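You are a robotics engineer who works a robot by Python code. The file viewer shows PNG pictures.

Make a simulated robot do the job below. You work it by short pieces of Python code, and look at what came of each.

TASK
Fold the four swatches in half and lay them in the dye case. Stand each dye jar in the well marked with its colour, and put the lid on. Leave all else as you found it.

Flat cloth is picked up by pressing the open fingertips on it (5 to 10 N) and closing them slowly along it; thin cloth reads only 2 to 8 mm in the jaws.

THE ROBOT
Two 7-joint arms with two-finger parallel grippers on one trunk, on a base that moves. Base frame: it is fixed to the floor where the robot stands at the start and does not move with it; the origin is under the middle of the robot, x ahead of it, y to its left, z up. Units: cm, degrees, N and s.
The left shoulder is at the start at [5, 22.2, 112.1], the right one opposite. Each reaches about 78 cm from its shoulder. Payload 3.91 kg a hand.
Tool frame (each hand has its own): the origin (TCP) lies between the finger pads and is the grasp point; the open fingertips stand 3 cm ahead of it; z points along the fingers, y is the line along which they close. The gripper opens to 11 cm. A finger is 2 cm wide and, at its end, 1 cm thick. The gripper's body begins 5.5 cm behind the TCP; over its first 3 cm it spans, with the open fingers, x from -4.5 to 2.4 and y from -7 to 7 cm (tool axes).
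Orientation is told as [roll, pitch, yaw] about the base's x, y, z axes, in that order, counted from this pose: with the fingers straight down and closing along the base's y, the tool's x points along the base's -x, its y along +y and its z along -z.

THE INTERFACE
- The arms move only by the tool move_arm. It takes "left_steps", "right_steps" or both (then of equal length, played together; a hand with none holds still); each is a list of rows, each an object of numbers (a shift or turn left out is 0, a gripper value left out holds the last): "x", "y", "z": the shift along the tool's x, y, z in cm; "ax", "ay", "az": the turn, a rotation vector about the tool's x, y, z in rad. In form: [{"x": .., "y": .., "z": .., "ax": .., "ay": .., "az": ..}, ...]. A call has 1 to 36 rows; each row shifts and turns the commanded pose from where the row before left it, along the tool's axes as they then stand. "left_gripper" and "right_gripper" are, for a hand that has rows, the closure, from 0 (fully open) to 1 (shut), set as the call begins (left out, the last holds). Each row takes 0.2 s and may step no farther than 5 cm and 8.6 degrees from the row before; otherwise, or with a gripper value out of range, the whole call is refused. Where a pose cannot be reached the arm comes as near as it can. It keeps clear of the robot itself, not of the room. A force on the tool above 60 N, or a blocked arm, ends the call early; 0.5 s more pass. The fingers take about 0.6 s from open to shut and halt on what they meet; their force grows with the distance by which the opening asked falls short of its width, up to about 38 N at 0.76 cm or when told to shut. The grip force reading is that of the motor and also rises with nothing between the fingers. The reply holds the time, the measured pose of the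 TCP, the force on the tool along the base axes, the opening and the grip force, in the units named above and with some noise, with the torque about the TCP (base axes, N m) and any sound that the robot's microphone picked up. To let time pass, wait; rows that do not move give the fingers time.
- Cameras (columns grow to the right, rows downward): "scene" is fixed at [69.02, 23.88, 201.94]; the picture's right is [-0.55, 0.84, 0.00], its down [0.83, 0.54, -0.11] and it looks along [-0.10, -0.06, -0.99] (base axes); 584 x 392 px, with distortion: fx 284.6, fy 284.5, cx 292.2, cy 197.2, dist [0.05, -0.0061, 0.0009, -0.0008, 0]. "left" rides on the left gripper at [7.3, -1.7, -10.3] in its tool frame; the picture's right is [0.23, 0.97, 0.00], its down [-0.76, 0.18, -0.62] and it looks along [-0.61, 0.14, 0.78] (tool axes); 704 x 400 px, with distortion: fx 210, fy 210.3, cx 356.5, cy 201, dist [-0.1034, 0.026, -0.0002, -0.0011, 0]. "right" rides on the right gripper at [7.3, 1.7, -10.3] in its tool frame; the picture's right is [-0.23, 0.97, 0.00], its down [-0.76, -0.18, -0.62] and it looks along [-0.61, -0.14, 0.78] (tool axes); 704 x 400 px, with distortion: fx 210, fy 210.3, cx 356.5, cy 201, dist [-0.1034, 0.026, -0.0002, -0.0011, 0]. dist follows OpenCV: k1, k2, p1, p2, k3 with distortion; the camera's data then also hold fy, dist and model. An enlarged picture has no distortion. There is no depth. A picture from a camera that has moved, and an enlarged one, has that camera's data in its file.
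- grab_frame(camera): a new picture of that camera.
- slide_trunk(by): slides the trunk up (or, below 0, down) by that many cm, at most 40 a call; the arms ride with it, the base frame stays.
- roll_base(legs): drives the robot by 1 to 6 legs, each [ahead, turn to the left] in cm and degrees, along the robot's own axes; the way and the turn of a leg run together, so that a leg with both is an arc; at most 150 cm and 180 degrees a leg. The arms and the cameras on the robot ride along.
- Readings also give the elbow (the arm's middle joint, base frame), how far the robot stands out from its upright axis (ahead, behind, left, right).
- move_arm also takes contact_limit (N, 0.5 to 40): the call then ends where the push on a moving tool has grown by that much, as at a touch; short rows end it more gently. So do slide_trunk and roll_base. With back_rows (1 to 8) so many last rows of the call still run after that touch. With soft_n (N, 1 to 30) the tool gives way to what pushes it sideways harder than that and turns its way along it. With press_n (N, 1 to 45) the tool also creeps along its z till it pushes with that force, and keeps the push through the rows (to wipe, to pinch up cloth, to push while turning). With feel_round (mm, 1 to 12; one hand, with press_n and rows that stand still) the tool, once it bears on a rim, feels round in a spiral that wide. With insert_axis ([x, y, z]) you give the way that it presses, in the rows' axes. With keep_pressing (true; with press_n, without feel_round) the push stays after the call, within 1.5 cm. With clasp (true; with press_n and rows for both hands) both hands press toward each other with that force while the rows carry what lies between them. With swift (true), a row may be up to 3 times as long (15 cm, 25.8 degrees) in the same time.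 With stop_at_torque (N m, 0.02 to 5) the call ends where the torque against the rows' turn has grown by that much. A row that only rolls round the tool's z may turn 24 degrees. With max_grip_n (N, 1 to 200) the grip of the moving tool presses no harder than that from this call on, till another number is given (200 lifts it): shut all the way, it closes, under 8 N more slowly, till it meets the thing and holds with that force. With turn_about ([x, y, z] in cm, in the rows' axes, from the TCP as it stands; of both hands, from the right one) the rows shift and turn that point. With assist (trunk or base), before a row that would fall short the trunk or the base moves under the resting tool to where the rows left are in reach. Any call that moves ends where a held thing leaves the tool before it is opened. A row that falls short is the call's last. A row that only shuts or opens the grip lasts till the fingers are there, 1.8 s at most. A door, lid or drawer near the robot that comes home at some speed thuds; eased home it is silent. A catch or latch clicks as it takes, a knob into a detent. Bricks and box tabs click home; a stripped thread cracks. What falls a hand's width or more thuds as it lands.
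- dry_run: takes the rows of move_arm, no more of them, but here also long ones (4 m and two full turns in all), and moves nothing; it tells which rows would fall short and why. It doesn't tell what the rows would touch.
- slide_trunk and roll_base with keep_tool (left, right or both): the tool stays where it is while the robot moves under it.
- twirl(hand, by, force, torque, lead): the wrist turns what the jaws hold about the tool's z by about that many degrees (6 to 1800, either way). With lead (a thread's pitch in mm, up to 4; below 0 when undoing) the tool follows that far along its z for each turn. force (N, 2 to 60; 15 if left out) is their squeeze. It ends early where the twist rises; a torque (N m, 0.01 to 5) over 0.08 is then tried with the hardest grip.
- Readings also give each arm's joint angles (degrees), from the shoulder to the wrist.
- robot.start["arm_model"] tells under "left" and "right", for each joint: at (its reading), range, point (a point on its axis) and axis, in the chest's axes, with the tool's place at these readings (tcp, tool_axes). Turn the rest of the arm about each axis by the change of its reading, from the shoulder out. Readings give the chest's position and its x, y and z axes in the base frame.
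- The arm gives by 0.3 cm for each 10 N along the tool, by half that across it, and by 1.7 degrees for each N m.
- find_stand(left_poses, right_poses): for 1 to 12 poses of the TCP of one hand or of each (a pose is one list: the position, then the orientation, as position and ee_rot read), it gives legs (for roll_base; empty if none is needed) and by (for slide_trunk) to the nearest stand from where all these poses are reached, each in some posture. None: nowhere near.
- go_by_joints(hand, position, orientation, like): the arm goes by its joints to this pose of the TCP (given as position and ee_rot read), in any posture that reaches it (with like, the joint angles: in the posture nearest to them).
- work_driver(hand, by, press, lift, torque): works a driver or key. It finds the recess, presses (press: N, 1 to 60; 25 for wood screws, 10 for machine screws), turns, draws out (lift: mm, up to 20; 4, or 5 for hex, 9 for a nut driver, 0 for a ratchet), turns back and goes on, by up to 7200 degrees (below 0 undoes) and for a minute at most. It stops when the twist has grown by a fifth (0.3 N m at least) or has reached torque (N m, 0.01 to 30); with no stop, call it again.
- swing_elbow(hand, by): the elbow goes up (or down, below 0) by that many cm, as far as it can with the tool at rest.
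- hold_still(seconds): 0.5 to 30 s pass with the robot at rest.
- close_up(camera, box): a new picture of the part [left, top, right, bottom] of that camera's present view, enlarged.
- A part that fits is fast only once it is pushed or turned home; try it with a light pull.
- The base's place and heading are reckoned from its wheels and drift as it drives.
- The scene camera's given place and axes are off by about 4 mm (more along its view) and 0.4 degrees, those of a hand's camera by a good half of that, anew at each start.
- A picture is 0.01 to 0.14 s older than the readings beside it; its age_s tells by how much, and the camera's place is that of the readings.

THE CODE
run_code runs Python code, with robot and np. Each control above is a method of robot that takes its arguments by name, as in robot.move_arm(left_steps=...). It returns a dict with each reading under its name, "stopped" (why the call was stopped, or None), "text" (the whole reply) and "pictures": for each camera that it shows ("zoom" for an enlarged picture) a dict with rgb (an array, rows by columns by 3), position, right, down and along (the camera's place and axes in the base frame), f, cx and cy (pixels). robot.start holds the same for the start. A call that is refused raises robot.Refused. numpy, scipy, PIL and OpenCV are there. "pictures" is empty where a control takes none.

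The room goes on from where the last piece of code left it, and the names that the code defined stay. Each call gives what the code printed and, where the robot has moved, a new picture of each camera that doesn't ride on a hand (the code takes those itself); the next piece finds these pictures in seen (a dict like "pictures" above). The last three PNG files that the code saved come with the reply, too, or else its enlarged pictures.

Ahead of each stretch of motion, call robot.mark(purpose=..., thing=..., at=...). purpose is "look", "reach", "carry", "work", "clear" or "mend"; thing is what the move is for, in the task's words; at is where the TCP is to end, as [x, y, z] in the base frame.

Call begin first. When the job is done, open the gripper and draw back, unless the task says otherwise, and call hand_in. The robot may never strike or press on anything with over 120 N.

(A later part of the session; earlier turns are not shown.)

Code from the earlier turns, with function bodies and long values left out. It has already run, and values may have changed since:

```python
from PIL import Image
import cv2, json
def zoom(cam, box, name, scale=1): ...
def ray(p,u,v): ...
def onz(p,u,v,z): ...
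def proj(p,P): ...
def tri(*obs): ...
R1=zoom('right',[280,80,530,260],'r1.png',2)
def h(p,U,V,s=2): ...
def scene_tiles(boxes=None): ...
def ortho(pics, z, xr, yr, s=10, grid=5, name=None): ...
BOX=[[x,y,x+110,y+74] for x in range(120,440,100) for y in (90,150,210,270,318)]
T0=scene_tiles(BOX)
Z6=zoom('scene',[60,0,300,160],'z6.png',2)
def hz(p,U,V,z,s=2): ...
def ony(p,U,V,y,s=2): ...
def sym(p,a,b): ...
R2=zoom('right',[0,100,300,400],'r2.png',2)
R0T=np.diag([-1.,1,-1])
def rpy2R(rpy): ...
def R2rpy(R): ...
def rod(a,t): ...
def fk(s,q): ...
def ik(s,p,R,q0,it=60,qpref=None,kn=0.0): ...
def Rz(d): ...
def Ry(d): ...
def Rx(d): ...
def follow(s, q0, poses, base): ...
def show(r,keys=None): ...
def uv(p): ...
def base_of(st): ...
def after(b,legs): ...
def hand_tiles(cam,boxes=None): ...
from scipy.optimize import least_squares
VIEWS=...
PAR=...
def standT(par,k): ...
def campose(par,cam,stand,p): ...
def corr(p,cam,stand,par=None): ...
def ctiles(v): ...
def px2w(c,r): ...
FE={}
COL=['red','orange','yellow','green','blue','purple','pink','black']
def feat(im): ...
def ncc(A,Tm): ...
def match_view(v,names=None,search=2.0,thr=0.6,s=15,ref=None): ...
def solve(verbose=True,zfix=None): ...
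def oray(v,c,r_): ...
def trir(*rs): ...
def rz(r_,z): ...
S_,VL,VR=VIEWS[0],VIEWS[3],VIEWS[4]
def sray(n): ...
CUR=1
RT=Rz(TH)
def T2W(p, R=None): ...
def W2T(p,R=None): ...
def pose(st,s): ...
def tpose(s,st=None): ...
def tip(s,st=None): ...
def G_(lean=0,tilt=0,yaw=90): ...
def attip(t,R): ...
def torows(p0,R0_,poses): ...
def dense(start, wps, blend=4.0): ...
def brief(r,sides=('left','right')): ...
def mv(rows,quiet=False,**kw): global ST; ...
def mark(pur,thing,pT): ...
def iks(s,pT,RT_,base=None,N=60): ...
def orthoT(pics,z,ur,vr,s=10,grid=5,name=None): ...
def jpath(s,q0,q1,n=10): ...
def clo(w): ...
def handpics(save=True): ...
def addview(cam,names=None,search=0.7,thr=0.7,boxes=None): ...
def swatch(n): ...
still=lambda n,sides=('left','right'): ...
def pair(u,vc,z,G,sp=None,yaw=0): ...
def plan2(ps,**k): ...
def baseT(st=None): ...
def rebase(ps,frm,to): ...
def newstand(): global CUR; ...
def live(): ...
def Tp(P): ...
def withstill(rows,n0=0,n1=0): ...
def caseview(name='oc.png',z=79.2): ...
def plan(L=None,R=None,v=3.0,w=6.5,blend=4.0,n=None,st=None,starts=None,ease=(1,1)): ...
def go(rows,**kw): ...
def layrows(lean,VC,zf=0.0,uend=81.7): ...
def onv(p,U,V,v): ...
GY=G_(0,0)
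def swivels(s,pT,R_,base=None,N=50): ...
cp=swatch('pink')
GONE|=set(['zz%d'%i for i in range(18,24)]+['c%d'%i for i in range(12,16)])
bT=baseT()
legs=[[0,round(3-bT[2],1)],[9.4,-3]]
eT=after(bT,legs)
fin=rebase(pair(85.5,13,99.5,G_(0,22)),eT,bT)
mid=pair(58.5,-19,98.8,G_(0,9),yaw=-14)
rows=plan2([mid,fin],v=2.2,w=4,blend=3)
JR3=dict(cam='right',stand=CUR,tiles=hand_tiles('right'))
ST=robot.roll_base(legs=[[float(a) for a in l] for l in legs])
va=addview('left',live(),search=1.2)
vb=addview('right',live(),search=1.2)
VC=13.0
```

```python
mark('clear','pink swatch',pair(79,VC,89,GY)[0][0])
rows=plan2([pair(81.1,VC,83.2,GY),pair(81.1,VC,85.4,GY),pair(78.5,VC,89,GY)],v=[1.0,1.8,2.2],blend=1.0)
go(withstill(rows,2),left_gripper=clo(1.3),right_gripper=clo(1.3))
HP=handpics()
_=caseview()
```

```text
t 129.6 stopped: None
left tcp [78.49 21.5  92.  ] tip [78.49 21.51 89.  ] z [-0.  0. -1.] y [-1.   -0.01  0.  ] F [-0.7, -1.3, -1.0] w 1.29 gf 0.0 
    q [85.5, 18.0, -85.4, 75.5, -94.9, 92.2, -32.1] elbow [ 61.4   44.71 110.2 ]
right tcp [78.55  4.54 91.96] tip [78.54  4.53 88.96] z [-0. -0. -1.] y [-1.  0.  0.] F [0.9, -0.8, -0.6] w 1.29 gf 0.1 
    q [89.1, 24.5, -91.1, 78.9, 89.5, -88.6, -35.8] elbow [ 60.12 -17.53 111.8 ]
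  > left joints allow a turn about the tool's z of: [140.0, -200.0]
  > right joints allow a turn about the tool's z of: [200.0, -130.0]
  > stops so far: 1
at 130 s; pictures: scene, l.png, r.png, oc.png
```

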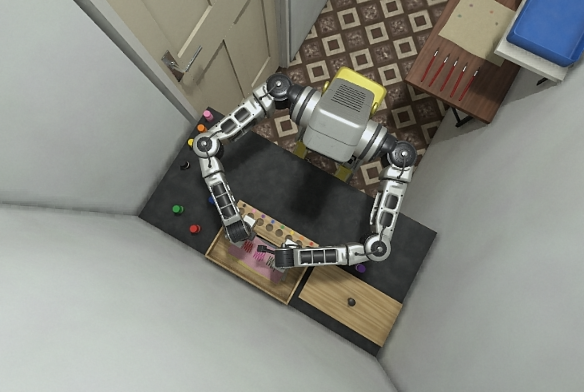

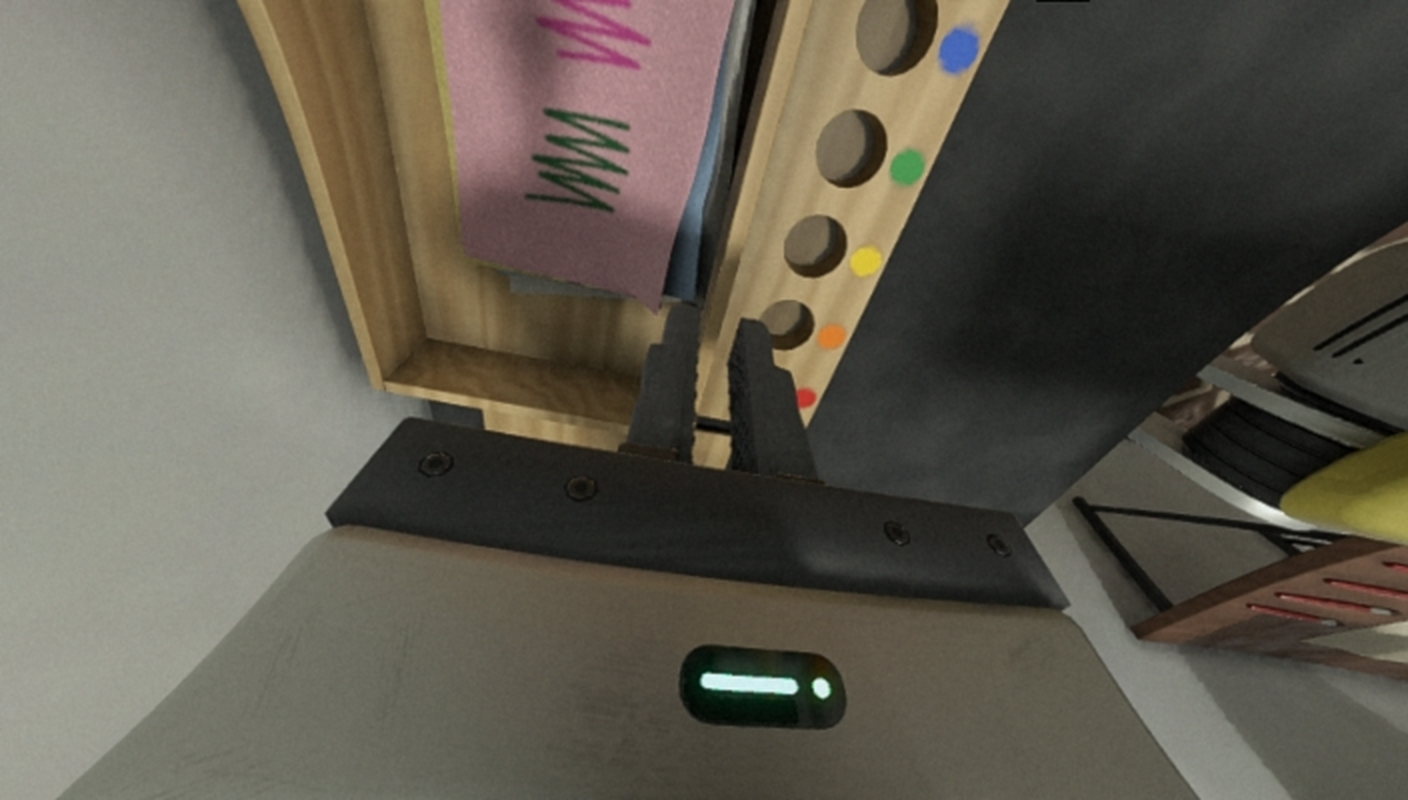

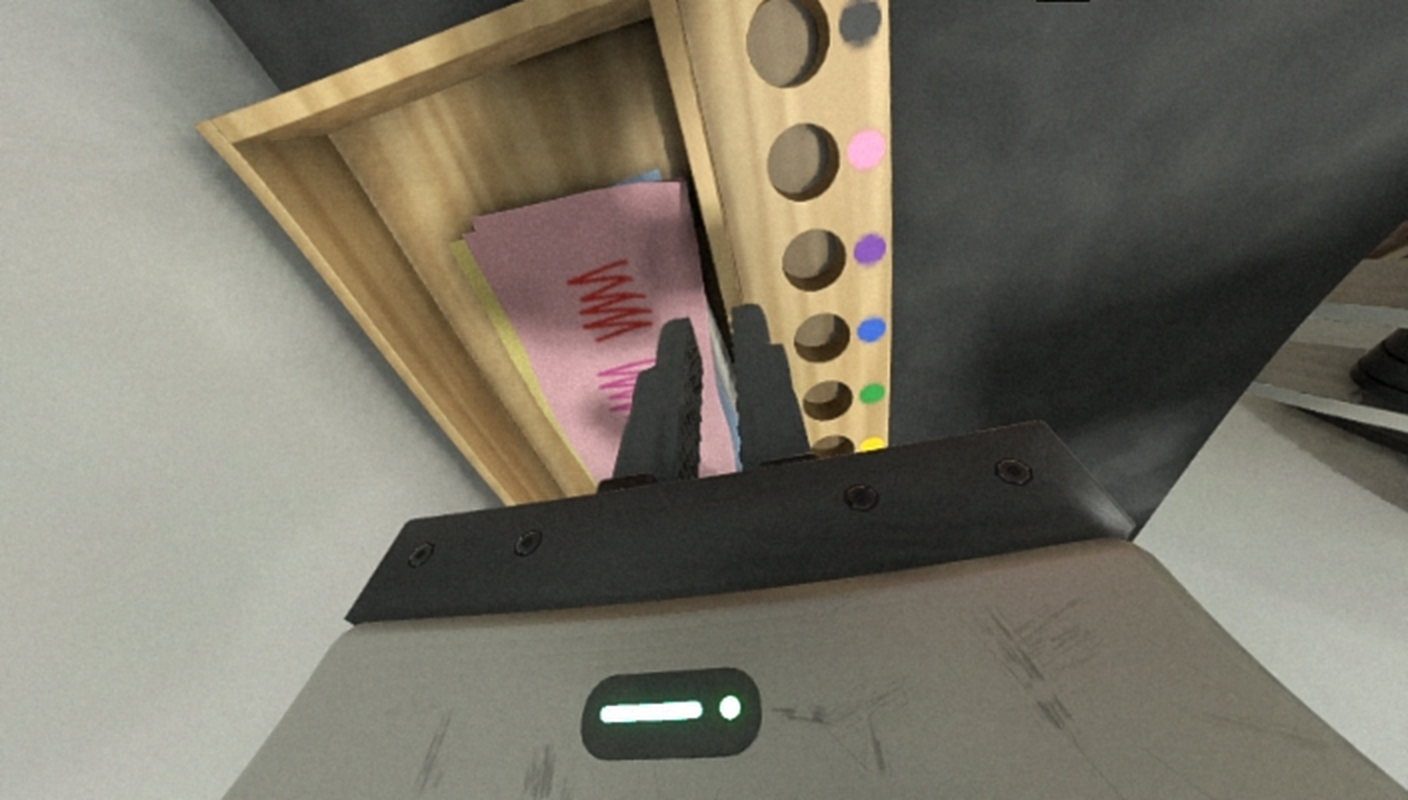

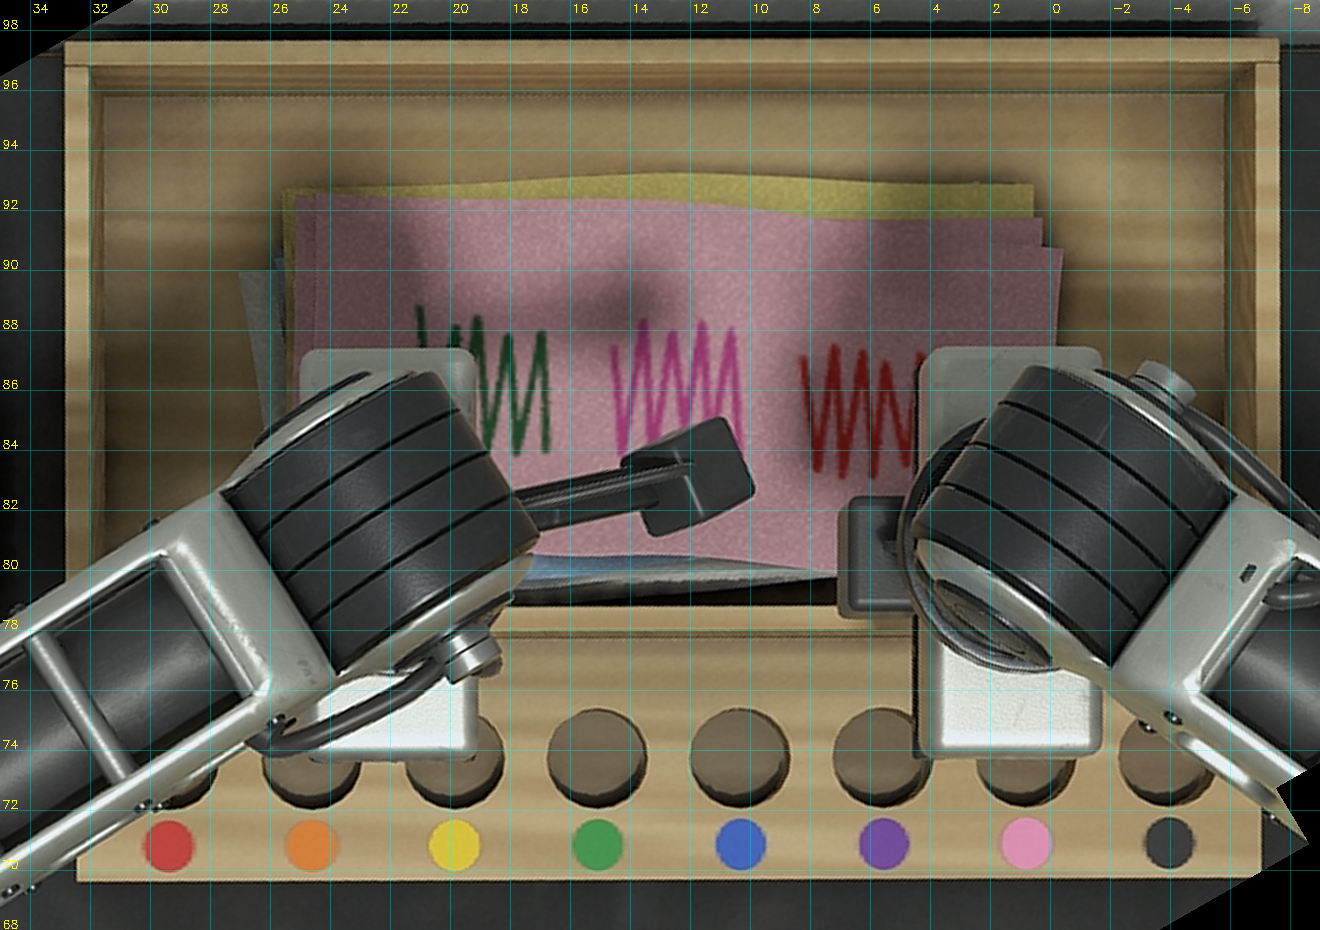

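```python
from scipy.ndimage import map_coordinates
def circ(pics,c,z,r,win=0.3,s=40,iters=2,show=False):
    # c in table frame (u,v); returns centre, radius, rms, inlier share
    c=np.array(c[:2],float); H=r+win+0.6
    im=orthoT(pics,z,(c[0]-H,c[0]+H),(c[1]-H,c[1]+H),s=s,grid=0); top=c+H
    valid=(im.sum(2)>0).astype(float)
    if valid.mean()<0.6: return None
    g=cv2.GaussianBlur(np.sqrt(im.astype(np.float32)+5),(0,0),1.3)
    th=np.linspace(0,2*np.pi,72,endpoint=False); rr=r
    for it in range(iters):
        w=win if it==0 else 0.12
        rs=np.arange(rr-w,rr+w,0.01)
        U=c[0]+np.outer(np.cos(th),rs); V=c[1]+np.outer(np.sin(th),rs)
        co=[(top[0]-U)*s,(top[1]-V)*s]
        pr=np.stack([map_coordinates(g[...,k],co,order=1) for k in range(3)],2)
        ok=map_coordinates(valid,co,order=1).min(1)>0.99
        gm=np.linalg.norm(pr[:,4:]-pr[:,:-4],axis=2); j=gm.argmax(1); st=gm.max(1); rj=rs[j+2]
        pts=np.stack([c[0]+rj*np.cos(th),c[1]+rj*np.sin(th)],1); ok&=(j>0)&(j<gm.shape[1]-1)
        pts=pts[ok]
        if len(pts)<25: return None
        best=None; rng=np.random.default_rng(0)
        for k in range(150):
            q=pts[rng.choice(len(pts),3,replace=False)]
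            try: sol=np.linalg.solve(np.c_[2*q,np.ones(3)],(q**2).sum(1))
            except: continue
            R_=np.sqrt(max(sol[2]+sol[0]**2+sol[1]**2,0))
            if abs(R_-r)>0.12: continue
            inl=np.abs(np.linalg.norm(pts-sol[:2],axis=1)-R_)<0.03
            if best is None or inl.sum()>best.sum(): best=inl
        if best is None or best.sum()<15: return None
        q=pts[best]; f=least_squares(lambda x:np.linalg.norm(q-x[:2],axis=1)-x[2],np.r_[c,r]); c=f.x[:2]; rr=f.x[2]
    out=dict(c=c,r=rr,rms=float(np.sqrt(np.mean(f.fun**2))),share=best.sum()/72)
    if show:
        im=im.copy(); cv2.circle(im,(int(round((top[1]-c[1])*s*16)),int(round((top[0]-c[0])*s*16))),int(rr*s*16),(0,255,255),1,cv2.LINE_AA,4); out['im']=im
    return out
def setsray(n,X):
    o,C=campose(PAR,'scene',0,T0[0]); c=C.T@(RT@np.array(X)-o); FE[n]['sray']=c[:2]/c[2]
def featT(n): return Tp(rz(sray(n),PAR['z'][FE[n]['pl']]))
SC=ctiles(S_)
for i,n in enumerate(COL):
    d=circ(SC,featT('dot_'+n),PAR['z']['rack'],0.84); w=circ(SC,d['c']+[2.8,0],PAR['z']['rack'],1.63)
    print(n,'dot',d['c'],round(d['r'],3),round(d['share'],2),'well',w['c'],round(w['r'],3),round(w['share'],2))
    FE['cd_'+n]=dict(pl='rack',r=0.84); setsray('cd_'+n,np.r_[d['c'],PAR['z']['rack']])
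    FE['cw_'+n]=dict(pl='rack',r=1.63); setsray('cw_'+n,np.r_[w['c'],PAR['z']['rack']])
CF=[n for n in FE if n.startswith(('cd_','cw_'))]
GONE|=set(CF)
def match_circ(v,names=None,win=0.35,thr=0.7):
    ct=ctiles(v); obs={}; z=PAR['z']['rack']
    o,C=campose(PAR,v['cam'],v['stand'],v['tiles'][0])
    for n in names or CF:
        X0=featT(n); f=circ(ct,X0,z,FE[n]['r'],win=win)
        if f and f['share']>=thr:
            c=C.T@(RT@np.r_[f['c'],z]-o); obs[n]=(c[:2]/c[2],f['share'],f['c']-X0[:2],f['r'])
    return obs
for s in ('left','right'): VIEWS.append(dict(cam=s,stand=CUR,tiles=hand_tiles(s,[[x,y,x+176,y+100] for x in (220,340) for y in (0,80,150)]),obs={}))
for v in VIEWS[3:]:
    o=match_circ(v); v['obs']={k:a for k,a in v['obs'].items() if not k.startswith('dot_')}; v['obs'].update(o)
    print(v['cam'],v['stand'],len(o),np.mean([a[2] for a in o.values()],0) if o else None,np.round([a[3] for k,a in o.items() if k.startswith('cw')],2))
solve()
```

```text
red dot [70.79 29.25] 0.839 0.85 well [73.64 29.24] 1.64 0.89
orange dot [70.8  24.57] 0.864 0.86 well [73.65 24.55] 1.64 0.86
yellow dot [70.82 19.86] 0.828 1.0 well [73.67 19.86] 1.64 0.96
green dot [70.83 15.15] 0.838 0.96 well [73.69 15.18] 1.642 0.97
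blue dot [70.85 10.46] 0.828 1.0 well [73.69 10.49] 1.64 0.93
purple dot [70.86  5.74] 0.839 0.93 well [73.71  5.79] 1.641 0.92
pink dot [70.87  1.06] 0.826 0.96 well [73.72  1.09] 1.648 0.96
black dot [70.88 -3.62] 0.83 0.89 well [73.73 -3.61] 1.642 0.99
left 1 8 [-0.03  0.02] [1.63 1.63 1.63 1.63]
right 1 13 [-0.03 -0.01] [1.64 1.64 1.64 1.64 1.64 1.64 1.64]
left 1 0 None []
right 1 6 [0.02 0.03] [1.65 1.65 1.65]
left 2 8 [-0.03 -0.03] [1.64 1.64 1.65 1.65]
right 2 10 [-0.02  0.02] [1.63 1.64 1.64 1.64 1.64]
left 3 1 [-0.02 -0.05] [1.63]
right 3 0 None []
left 4 10 [ 0.   -0.01] [1.64 1.64 1.64 1.65 1.65]
right 4 11 [-0.01  0.  ] [1.64 1.64 1.64 1.64 1.65 1.65]
left 4 8 [-0.02  0.  ] [1.65 1.65 1.65]
right 4 11 [-0.09  0.09] [1.65 1.65 1.65 1.65 1.65]
[('left', 0, 18, 0.035, 0.071), ('right', 0, 8, 0.045, 0.068), ('left', 1, 22, 0.032, 0.06), ('right', 1, 31, 0.054, 0.168), ('left', 1, 5, 0.047, 0.063), ('right', 1, 22, 0.052, 0.092), ('left', 2, 13, 0.031, 0.072), ('right', 2, 18, 0.038, 0.095), ('left', 3, 4, 0.045, 0.076), ('right', 3, 6, 0.026, 0.043), ('left', 4, 10, 0.016, 0.026), ('right', 4, 11, 0.032, 0.043), ('left', 4, 8, 0.027, 0.038), ('right', 4, 11, 0.046, 0.079)]
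{'scene': array([ 0.1 , -0.39, -0.81,  0.14, -0.02, -0.06]), 'left': array([-0.06,  0.15, -0.22,  0.02, -0.18, -0.07]), 'right': array([-0.08, -0.01,  0.17,  0.01, -0.16, -0.17]), 'stand': {0: array([0., 0., 0.]), 1: array([-0.29, -0.37, -0.26]), 2: array([-0.29, -0.25, -0.2 ]), 3: array([-0.2 , -0.22,  0.22]), 4: array([-0.26, -0.39, -0.02])}, 'z': {'table': np.float64(78.39924676747218), 'rack': np.float64(81.14441935768282)}}
sd {'scene': array([0.2 , 0.28, 0.1 , 0.13, 0.09, 0.05]), 'left': array([0.04, 0.06, 0.05, 0.08, 0.05, 0.04]), 'right': array([0.04, 0.06, 0.05, 0.07, 0.06, 0.04]), 'stand': {0: array([0., 0., 0.]), 1: array([0.04, 0.05, 0.05]), 2: array([0.07, 0.09, 0.1 ]), 3: array([0.06, 0.08, 0.11]), 4: array([0.06, 0.1 , 0.1 ])}, 'z': {'table': np.float64(0.06348106895520725), 'rack': np.float64(0.06735893446149818)}}
at 130 s; pictures: 359_zoom.png, 360_zoom.png, 361_zoom.png
```

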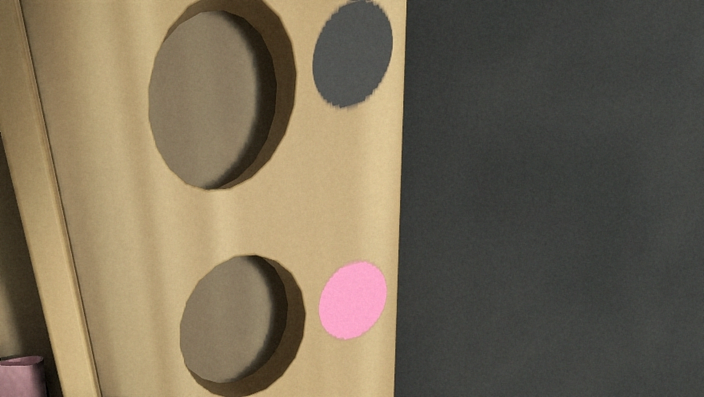

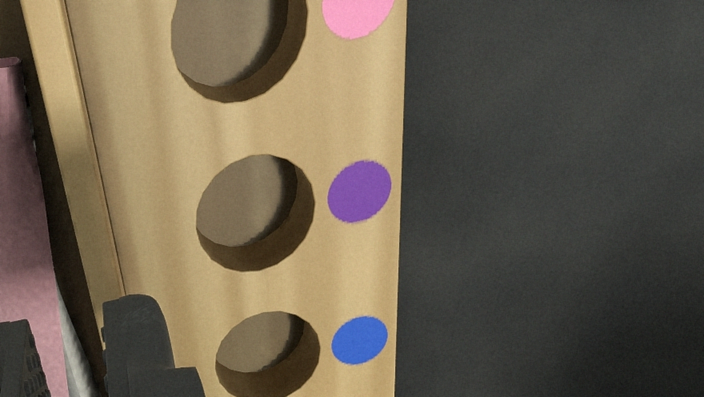

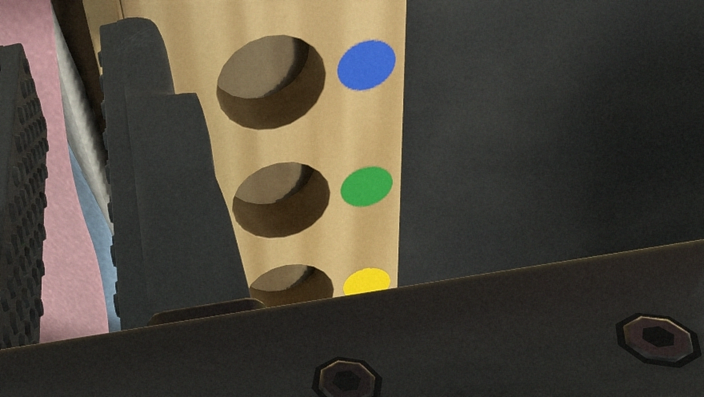

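```python
SC=ctiles(S_)
J0={'red':(1069,146),'green':(1192,179),'blue':(1074,308),'purple':(303,424),'black':(1298,377),'yellow':(1322,485),'orange':(1326,571),'pink':(1343,646)}
ZJ=84.55
NOWT=dict(cam='scene',stand=0,tiles=scene_tiles(BOX)); SN=ctiles(NOWT)
JAR={}
for n,a in J0.items():
    c0=Tp(rz(oray(S_,*a),ZJ)); f=circ(SC,c0,ZJ,1.41,win=0.25); f2=circ(SN,c0,ZJ,1.41,win=0.25)
    s_=f"{n} scene {f['c']} r {f['r']:.3f} {f['share']:.2f}"+(f" now {f2['c']} {f2['share']:.2f}" if f2 else '')
    JAR[n]=f['c']
    for nm,v in (('R1',VIEWS[4]),('JR3',JR3),('L3',VIEWS[9]),('R3',VIEWS[10])):
        g=circ(ctiles(v),c0,ZJ,1.41,win=0.35)
        if g and g['share']>0.5: s_+=f" | {nm} {g['c']} r {g['r']:.3f} {g['share']:.2f}"
    print(s_)
_=orthoT(ctiles(JR3),78.3,(64,98),(-42,-8),s=35,grid=0,name='oj.png')
_=orthoT(ctiles(VIEWS[9]),78.3,(71,87),(-22,-8),s=70,grid=1,name='oj2.png')
print([ (v['cam'],v['stand']) for v in VIEWS])
```

```text
red scene [ 89.36 -16.23] r 1.433 0.92 now [ 89.37 -16.23] 0.90 | R1 [ 89.23 -16.22] r 1.462 0.92 | JR3 [ 89.43 -16.17] r 1.491 0.58 | L3 [ 89.18 -16.31] r 1.449 0.81
green scene [ 85.88 -26.72] r 1.436 0.93 now [ 85.88 -26.72] 0.93 | R1 [ 85.72 -26.62] r 1.461 0.88 | JR3 [ 85.92 -26.75] r 1.466 0.90
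blue scene [ 75.31 -15.86] r 1.419 0.81 now [ 75.33 -15.89] 0.60 | R1 [ 75.19 -15.8 ] r 1.442 0.93 | JR3 [ 75.27 -15.91] r 1.466 1.00 | L3 [ 75.19 -15.92] r 1.437 1.00
purple scene [69.35 51.45] r 1.432 0.78 now [69.36 51.46] 0.75 | R1 [69.34 51.48] r 1.463 0.72
black scene [ 68.22 -34.99] r 1.455 0.71 now [ 68.22 -34.99] 0.69 | JR3 [ 68.12 -35.03] r 1.451 0.62 | R3 [ 68.11 -35.02] r 1.448 0.83
yellow scene [ 58.69 -36.31] r 1.448 0.97 now [ 58.69 -36.32] 0.71 | JR3 [ 58.61 -36.35] r 1.445 0.71 | R3 [ 58.58 -36.31] r 1.442 0.99
orange scene [ 51.27 -36.21] r 1.444 0.92 now [ 51.27 -36.2 ] 0.94
pink scene [ 44.69 -37.26] r 1.441 0.90 now [ 44.69 -37.26] 0.94
[('scene', 0), ('left', 0), ('right', 0), ('left', 1), ('right', 1), ('left', 1), ('right', 1), ('left', 2), ('right', 2), ('left', 3), ('right', 3), ('left', 4), ('right', 4), ('left', 4), ('right', 4)]
at 130 s; pictures: oj.png, oj2.png
```

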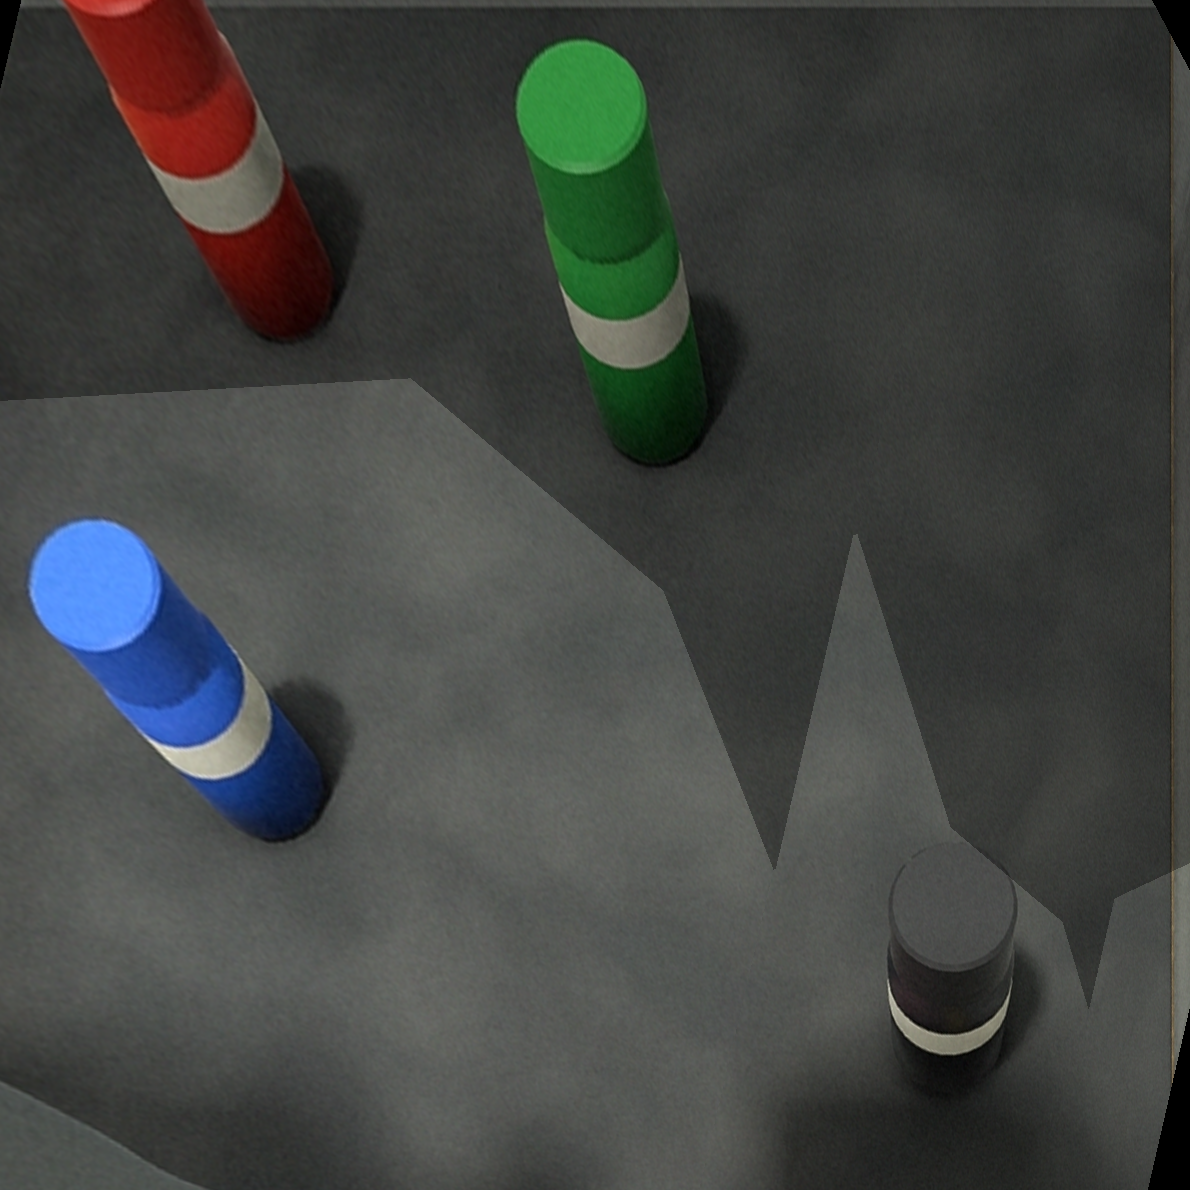

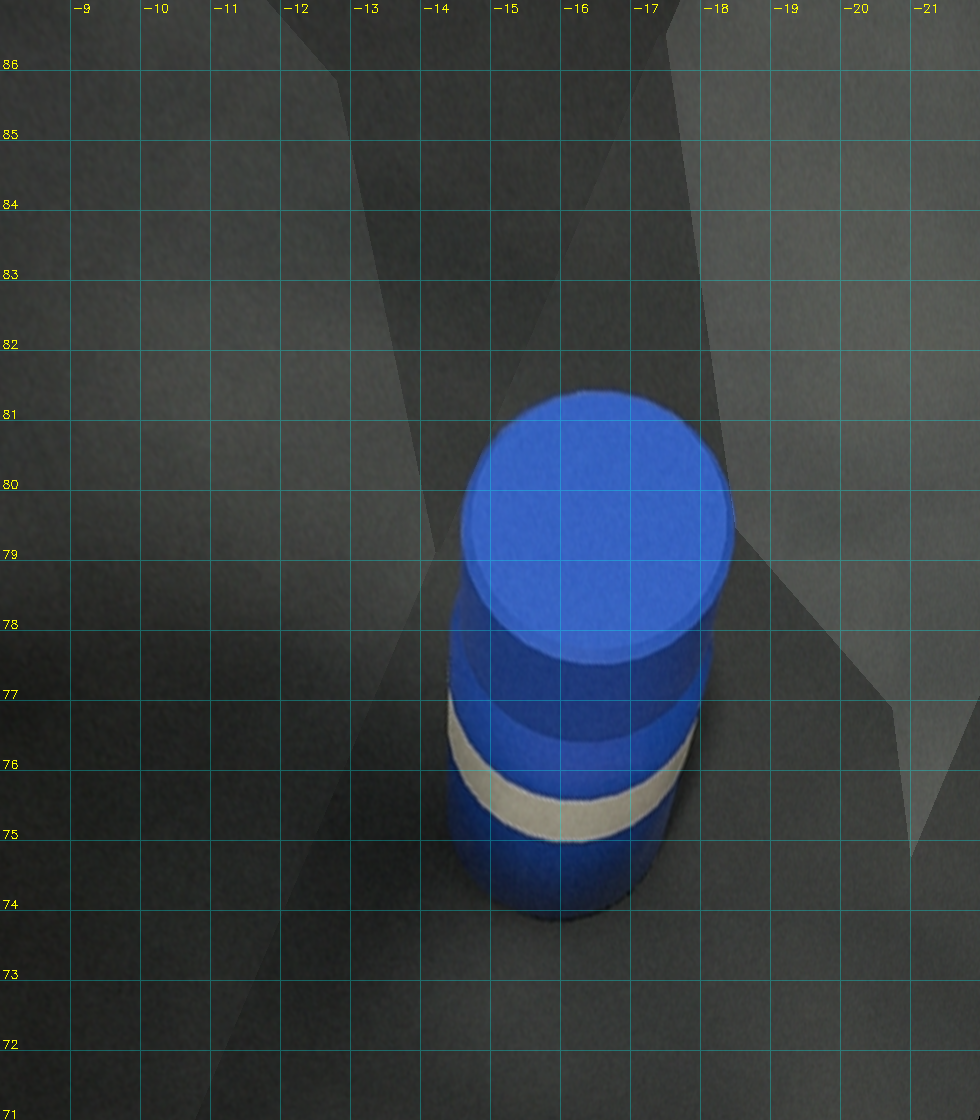

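```python
WELL={n:featT('cw_'+n)[:2] for n in COL}; print(WELL)
ct=ctiles(VIEWS[-1])
for n in ('black','pink','purple'):
    for z in (78.9,79.1,79.3,79.5):
        f=circ(ct,WELL[n],z,1.63,win=0.3)
        print(n,z,None if not f else (f['c']-WELL[n],round(f['r'],2),round(f['share'],2)))
cR2=corr(R2,'right',0); cR1=corr(R1,'right',0); cZ6=corr(Z6,'scene',0)
def bearing(p,U,V):
    o,d=ray(*h(p,U,V)); return Tp(o)[:2],Tp(d)[:2]/np.linalg.norm(d[:2])
def cross(a,b):
    t=np.linalg.solve(np.c_[a[1],-b[1]],b[0]-a[0]); return a[0]+t[0]*a[1]
print('casing outer',cross(bearing(cZ6,292,250),bearing(cR1,245,720)),'casing inner',cross(bearing(cZ6,338,250),bearing(cR1,192,725)),'jamb/door',cross(bearing(cZ6,425,250),bearing(cR1,118,738)))
def GJ(A,t=0): return Rz(A)@Ry(-t)@R0T
ZT=78.25; HG=4.1
def jp(c,zb,G): return (np.array([c[0],c[1],zb+HG])-2*G[:,2],G)   # pose that holds a jar whose bottom centre is at (c,zb)
JAR.update(red=np.array([89.28,-16.23]),green=np.array([85.82,-26.7]),blue=np.array([75.25,-15.88]),black=np.array([68.15,-35.0]),yellow=np.array([58.62,-36.32]),orange=np.array([51.22,-36.21]),pink=np.array([44.64,-37.26]))
GR=GJ(10,18)
rows=plan(L=[attip((74,36,92),G_()),attip((69.35,51.45,90),G_())],R=[jp(JAR['red']+[-1,3],ZT+9,GJ(18,16)),jp(JAR['red'],ZT+4.5,GR)],v=3.2,w=7.5,blend=4)
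print(len(rows['left_steps']),robot.dry_run(**rows)['text'])
```

```text
{'red': array([73.67, 29.14]), 'orange': array([73.68, 24.45]), 'yellow': array([73.69, 19.76]), 'green': array([73.71, 15.08]), 'blue': array([73.71, 10.39]), 'purple': array([73.72,  5.7 ]), 'pink': array([73.72,  1.  ]), 'black': array([73.73, -3.7 ])}
black 78.9 (array([-0.05,  0.02]), np.float64(1.64), np.float64(0.61))
black 79.1 (array([-0.08,  0.04]), np.float64(1.57), np.float64(0.56))
black 79.3 (array([-0.29, -0.05]), np.float64(1.78), np.float64(0.38))
black 79.5 (array([-0.25, -0.05]), np.float64(1.77), np.float64(0.47))
pink 78.9 (array([-0.13,  0.1 ]), np.float64(1.57), np.float64(0.47))
pink 79.1 (array([-0.02,  0.05]), np.float64(1.63), np.float64(0.53))
pink 79.3 (array([-0.27,  0.32]), np.float64(1.77), np.float64(0.44))
pink 79.5 (array([-0.25,  0.29]), np.float64(1.76), np.float64(0.43))
purple 78.9 (array([-0.02,  0.08]), np.float64(1.7), np.float64(0.57))
purple 79.1 (array([0.  , 0.02]), np.float64(1.67), np.float64(0.51))
purple 79.3 (array([ 0., -0.]), np.float64(1.62), np.float64(0.44))
purple 79.5 (array([ 0.06, -0.14]), np.float64(1.65), np.float64(0.54))
casing outer [ 51.24 -43.38] casing inner [ 49.1  -43.95] jamb/door [ 45.25 -43.18]
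17 every row is in reach
at 130 s; pictures: scene
```

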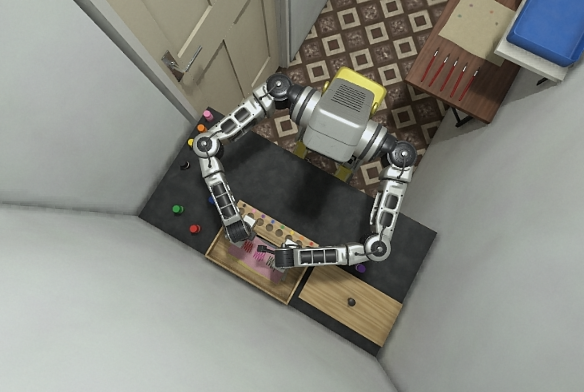

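```python
mark('reach','red dye jar',jp(JAR['red'],ZT,GR)[0])
rows=plan(L=[attip((74,38,91.5),G_()),attip((69.6,50.5,90.5),G_()),attip((69.35,51.45,89.5),G_())],R=[jp(JAR['red']+[-2,5],ZT+8.5,GJ(25,13)),jp(JAR['red'],ZT+5.2,GR),jp(JAR['red'],ZT,GR)],v=[3.2,2.6,1.5],w=7.5,blend=[4,1.6])
go(rows,left_gripper=clo(4.6),right_gripper=clo(4.6))
def grip(s,n=4,f=15): return mv(still(n,(s,)),**{s+'_gripper':1},max_grip_n=f)
Image.fromarray(robot.grab_frame(camera='right')['pictures']['right']['rgb']).resize((1408,800),Image.LANCZOS).save('ra.png')
grip('right')
Rb=zoom('right',[270,90,450,250],'r.png',2)
_=caseview()
```

```text
t 133.8 stopped: None
left tcp [69.41 51.44 92.46] tip [69.41 51.44 89.46] z [ 0.  0. -1.] y [-1.  0.  0.] F [0.1, 0.1, -0.6] w 4.59 gf 0.0 
    q [81.6, 71.6, -81.3, 103.5, -92.5, 91.4, -58.1] elbow [ 43.97  65.01 110.9 ]
right tcp [ 88.67 -16.36  84.2 ] tip [ 89.59 -16.19  81.35] z [ 0.31  0.06 -0.95] y [-0.18  0.98  0.  ] F [0.9, -1.1, 1.0] w 4.59 gf 0.1 
    q [78.7, 40.9, -89.8, 60.5, 82.9, -61.6, 10.5] elbow [ 55.48 -25.09 107.6 ]
  > left joints allow a turn about the tool's z of: [110.0, -230.0]
  > right joints allow a turn about the tool's z of: [160.0, -180.0]
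  > stops so far: 1
t 135.6 stopped: None
right tcp [ 88.64 -16.32  84.22] tip [ 89.56 -16.15  81.37] z [ 0.31  0.06 -0.95] y [-0.18  0.98  0.  ] F [0.8, -1.3, 1.1] w 3.0 gf 13.1 
    q [78.7, 40.9, -89.8, 60.7, 82.8, -61.6, 10.7] elbow [ 55.48 -25.09 107.6 ]
  > right joints allow a turn about the tool's z of: [160.0, -180.0]
  > stops so far: 1
at 136 s; pictures: scene, ra.png, r.png, oc.png
```

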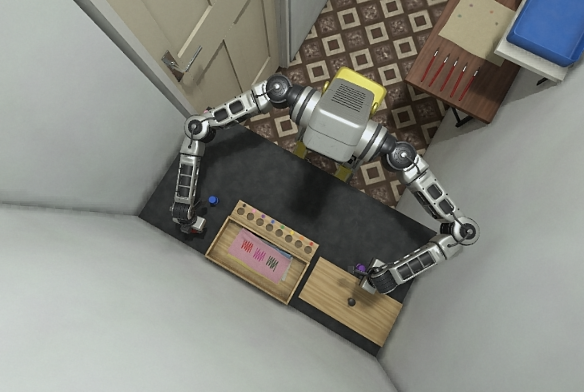

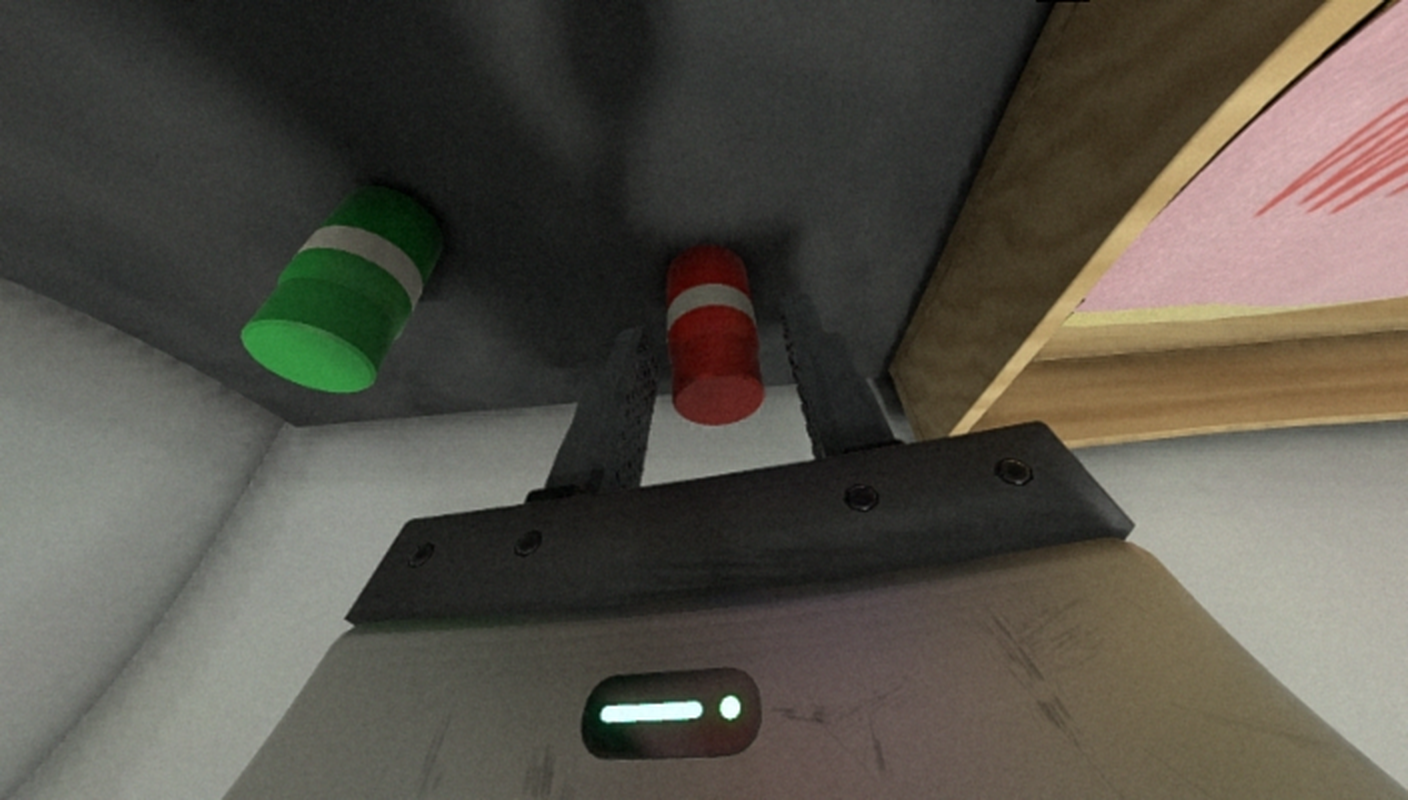

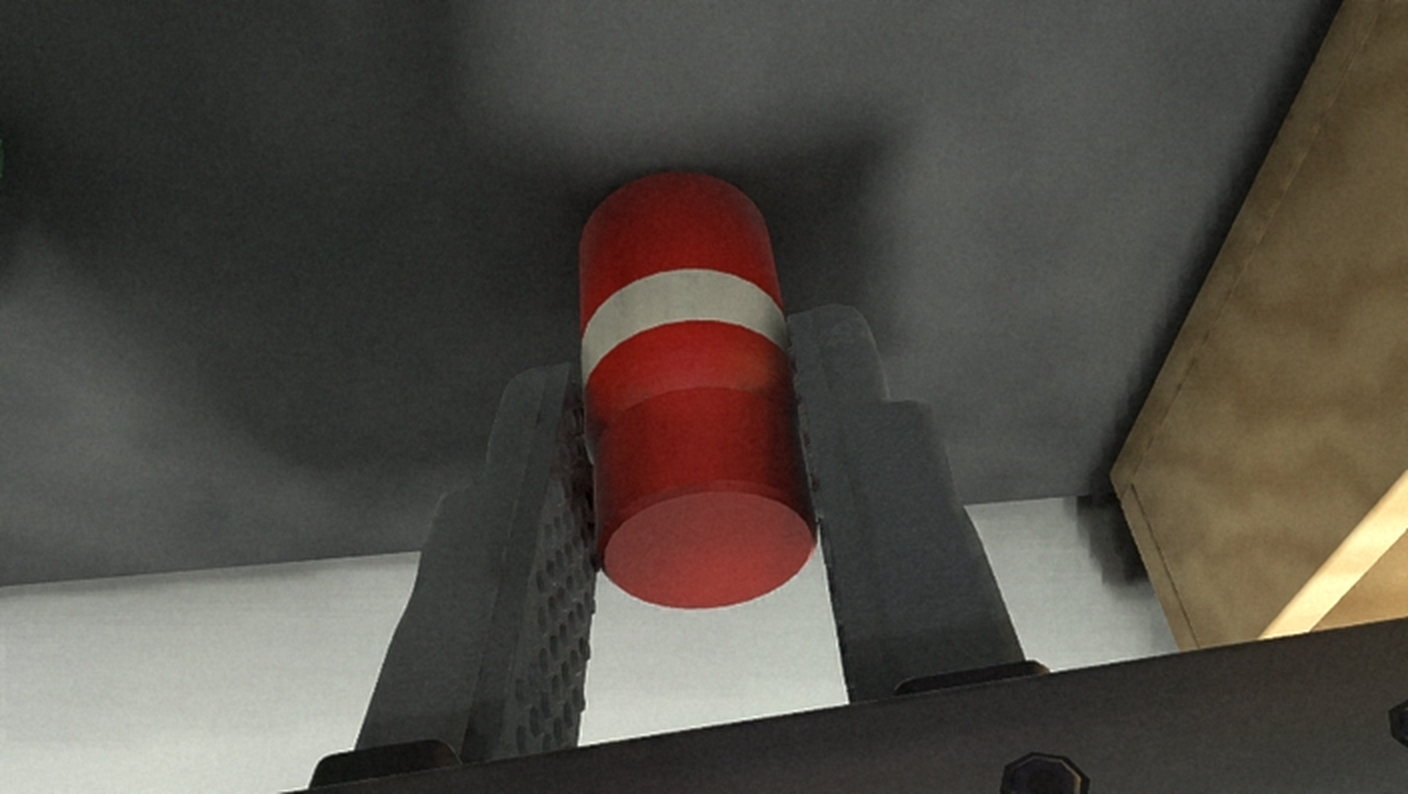

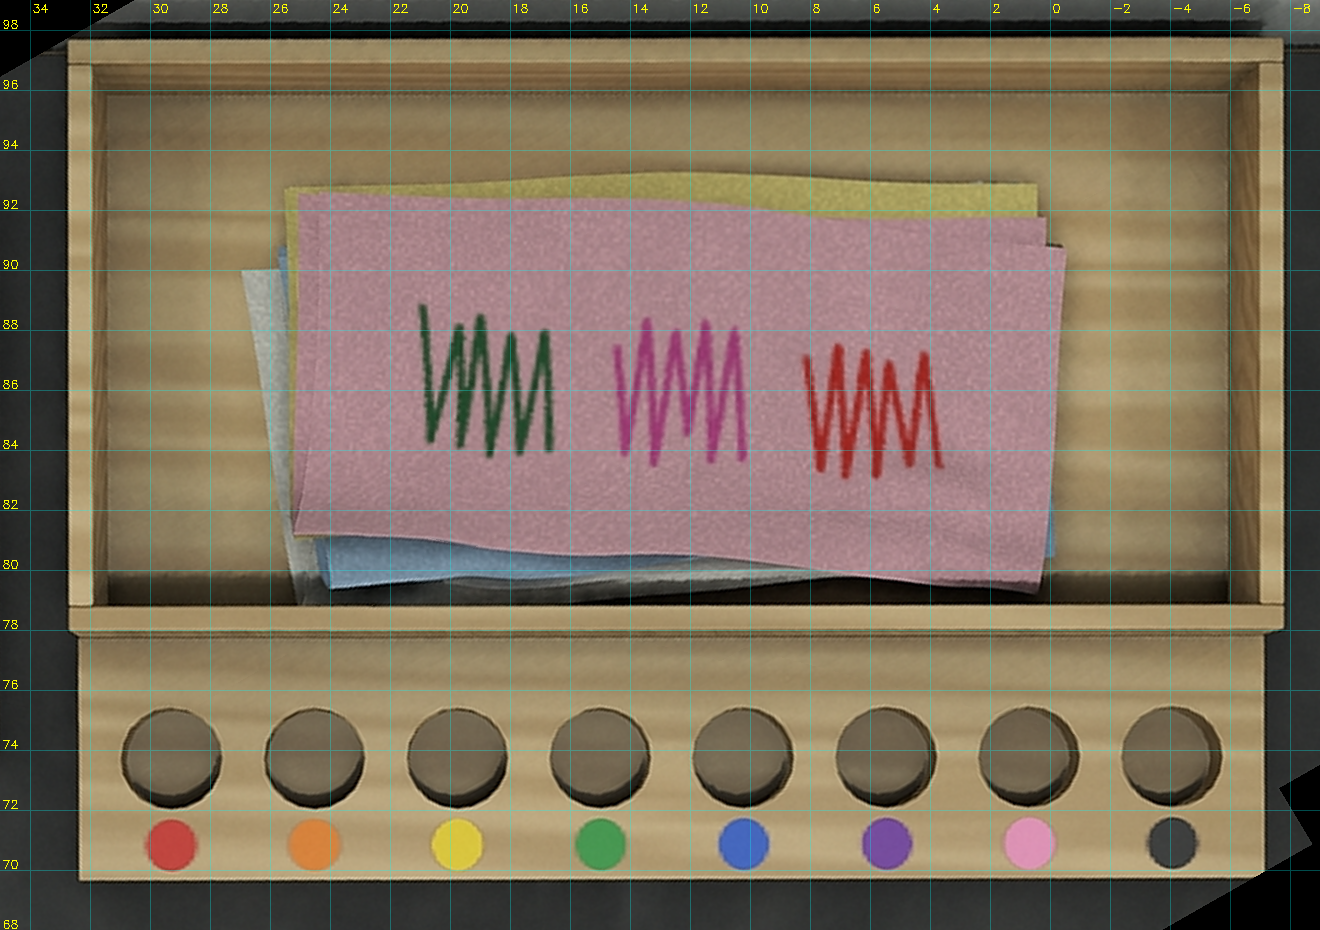

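```python
def toT(p):
    q=dict(p)
    for k in('position','right','down','along'): q[k]=RT.T@np.array(p[k])
    return q
def pj(p,P):
    Q=np.atleast_2d(P)-p['position']; z=Q@p['along']; return np.stack([Q@p['right']/z*p['f']+p['cx'],Q@p['down']/z*p['f']+p['cy']],1)
JG=dict(h1=2.45,h2=3.35,rb=1.535,hc=6.3,rc=1.40,hb=0.08,r0=1.53)
def jarpts(p,x,g,parts):
    # x: bottom centre(3), lean(2)
    ax=np.array([x[3],x[4],1.]); ax/=np.linalg.norm(ax)
    e1=p['position']-x[:3]; e1-=ax*(e1@ax); D=np.linalg.norm(e1); e1/=D; e2=np.cross(ax,e1)
    def arc(hh,r,a0,a1,n):
        a=np.radians(np.linspace(a0,a1,n)); P=x[:3]+hh*ax+r*(np.outer(np.cos(a),e1)+np.outer(np.sin(a),e2)); return P,np.outer(-np.sin(a),e1)+np.outer(np.cos(a),e2)
    out=[]
    for nm in parts:
        if nm=='b1': out.append(arc(g['h1'],g['rb'],-62,62,25))
        if nm=='b2': out.append(arc(g['h2'],g['rb'],-62,62,25))
        if nm=='bot': out.append(arc(g['hb'],g['r0'],-62,62,25))
        if nm=='cap': out.append(arc(g['hc'],g['rc'],135,225,17))
        if nm=='sil':
            a=np.arccos(g['r0']/D)
            for sg in(-1,1):
                hs=np.linspace(0.4,1.9,8); out.append((x[:3]+np.outer(hs,ax)+g['r0']*(np.cos(a)*e1+sg*np.sin(a)*e2),np.tile(ax,(8,1))))
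    return np.vstack([o[0] for o in out]),np.vstack([o[1] for o in out])
def edges(p,P,Tn,w):
    G=p.setdefault('_g',cv2.GaussianBlur(np.sqrt(p['rgb'].astype(np.float32)+5),(0,0),0.9))
    a=pj(p,P); t=pj(p,P+0.01*Tn)-a; t/=np.linalg.norm(t,axis=1)[:,None]; nrm=np.stack([-t[:,1],t[:,0]],1)
    ss=np.arange(-w,w+.01,0.2); X=a[:,None,:]+ss[None,:,None]*nrm[:,None,:]
    pr=np.stack([sum(map_coordinates(G[...,k],[X[...,1]+o*t[:,1:2],X[...,0]+o*t[:,0:1]],order=1) for o in(-1.5,0,1.5))/3 for k in range(3)],2)
    gm=np.linalg.norm(pr[:,8:]-pr[:,:-8],axis=2); j=gm.argmax(1)
    return a+ss[j+4][:,None]*nrm,nrm,gm.max(1)*((j>0)&(j<gm.shape[1]-1))
def fitjar(p,x0,parts=('b1','b2','bot','sil','cap'),free=(0,1,3,4),gfree=(),wins=(9,4,2.5),name=None,zsd=0.05):
    x=np.array(x0,float); g=dict(JG); free=list(free)
    for w in wins:
        P,Tn=jarpts(p,x,g,parts); E,nrm,stg=edges(p,P,Tn,w); wt=np.clip(stg/0.8,0,1)
        def un(y):
            xx=x.copy(); xx[free]=y[:len(free)]; gg=dict(g); gg.update(zip(gfree,y[len(free):])); return xx,gg
        def res(y):
            xx,gg=un(y); return np.r_[wt*((pj(p,jarpts(p,xx,gg,parts)[0])-E)*nrm).sum(1),(xx[2]-x0[2])/zsd,xx[3]/0.03,xx[4]/0.03]
        f=least_squares(res,np.r_[x[free],[g[k] for k in gfree]],loss='cauchy',f_scale=0.5); x,g=un(f.x)
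    if name:
        im=cv2.resize(p['rgb'],None,fx=2,fy=2,interpolation=cv2.INTER_CUBIC)
        for a in pj(p,jarpts(p,x,g,parts)[0]): cv2.circle(im,(int(round(2*a[0]+.5)),int(round(2*a[1]+.5))),1,(0,255,255),-1)
        Image.fromarray(im).save(name)
    return x,g,float(np.median(np.abs(f.fun[:-3])))
pT=toT(corr(Rb,'right',CUR))
x,g,e=fitjar(pT,np.r_[JAR['red'],ZT,0,0],parts=('bot','sil','cap'),free=(0,1),name='f0.png'); print(x,e)
# band heights from two picked pixels
for U,V in ((690,268),(693,320)):
    o,d=ray(*h(pT,U,V)); ts=np.linspace(5,25,4000); Pp=o+ts[:,None]*d; k=np.argmax(np.linalg.norm(Pp[:,:2]-x[:2],axis=1)<1.535); print(Pp[k,2]-ZT)
```

```text
[ 89.21 -16.2   78.25   0.     0.  ] 0.1232634054304898
2.6673743331506046
3.677581045569056
at 136 s; pictures: f0.png
```

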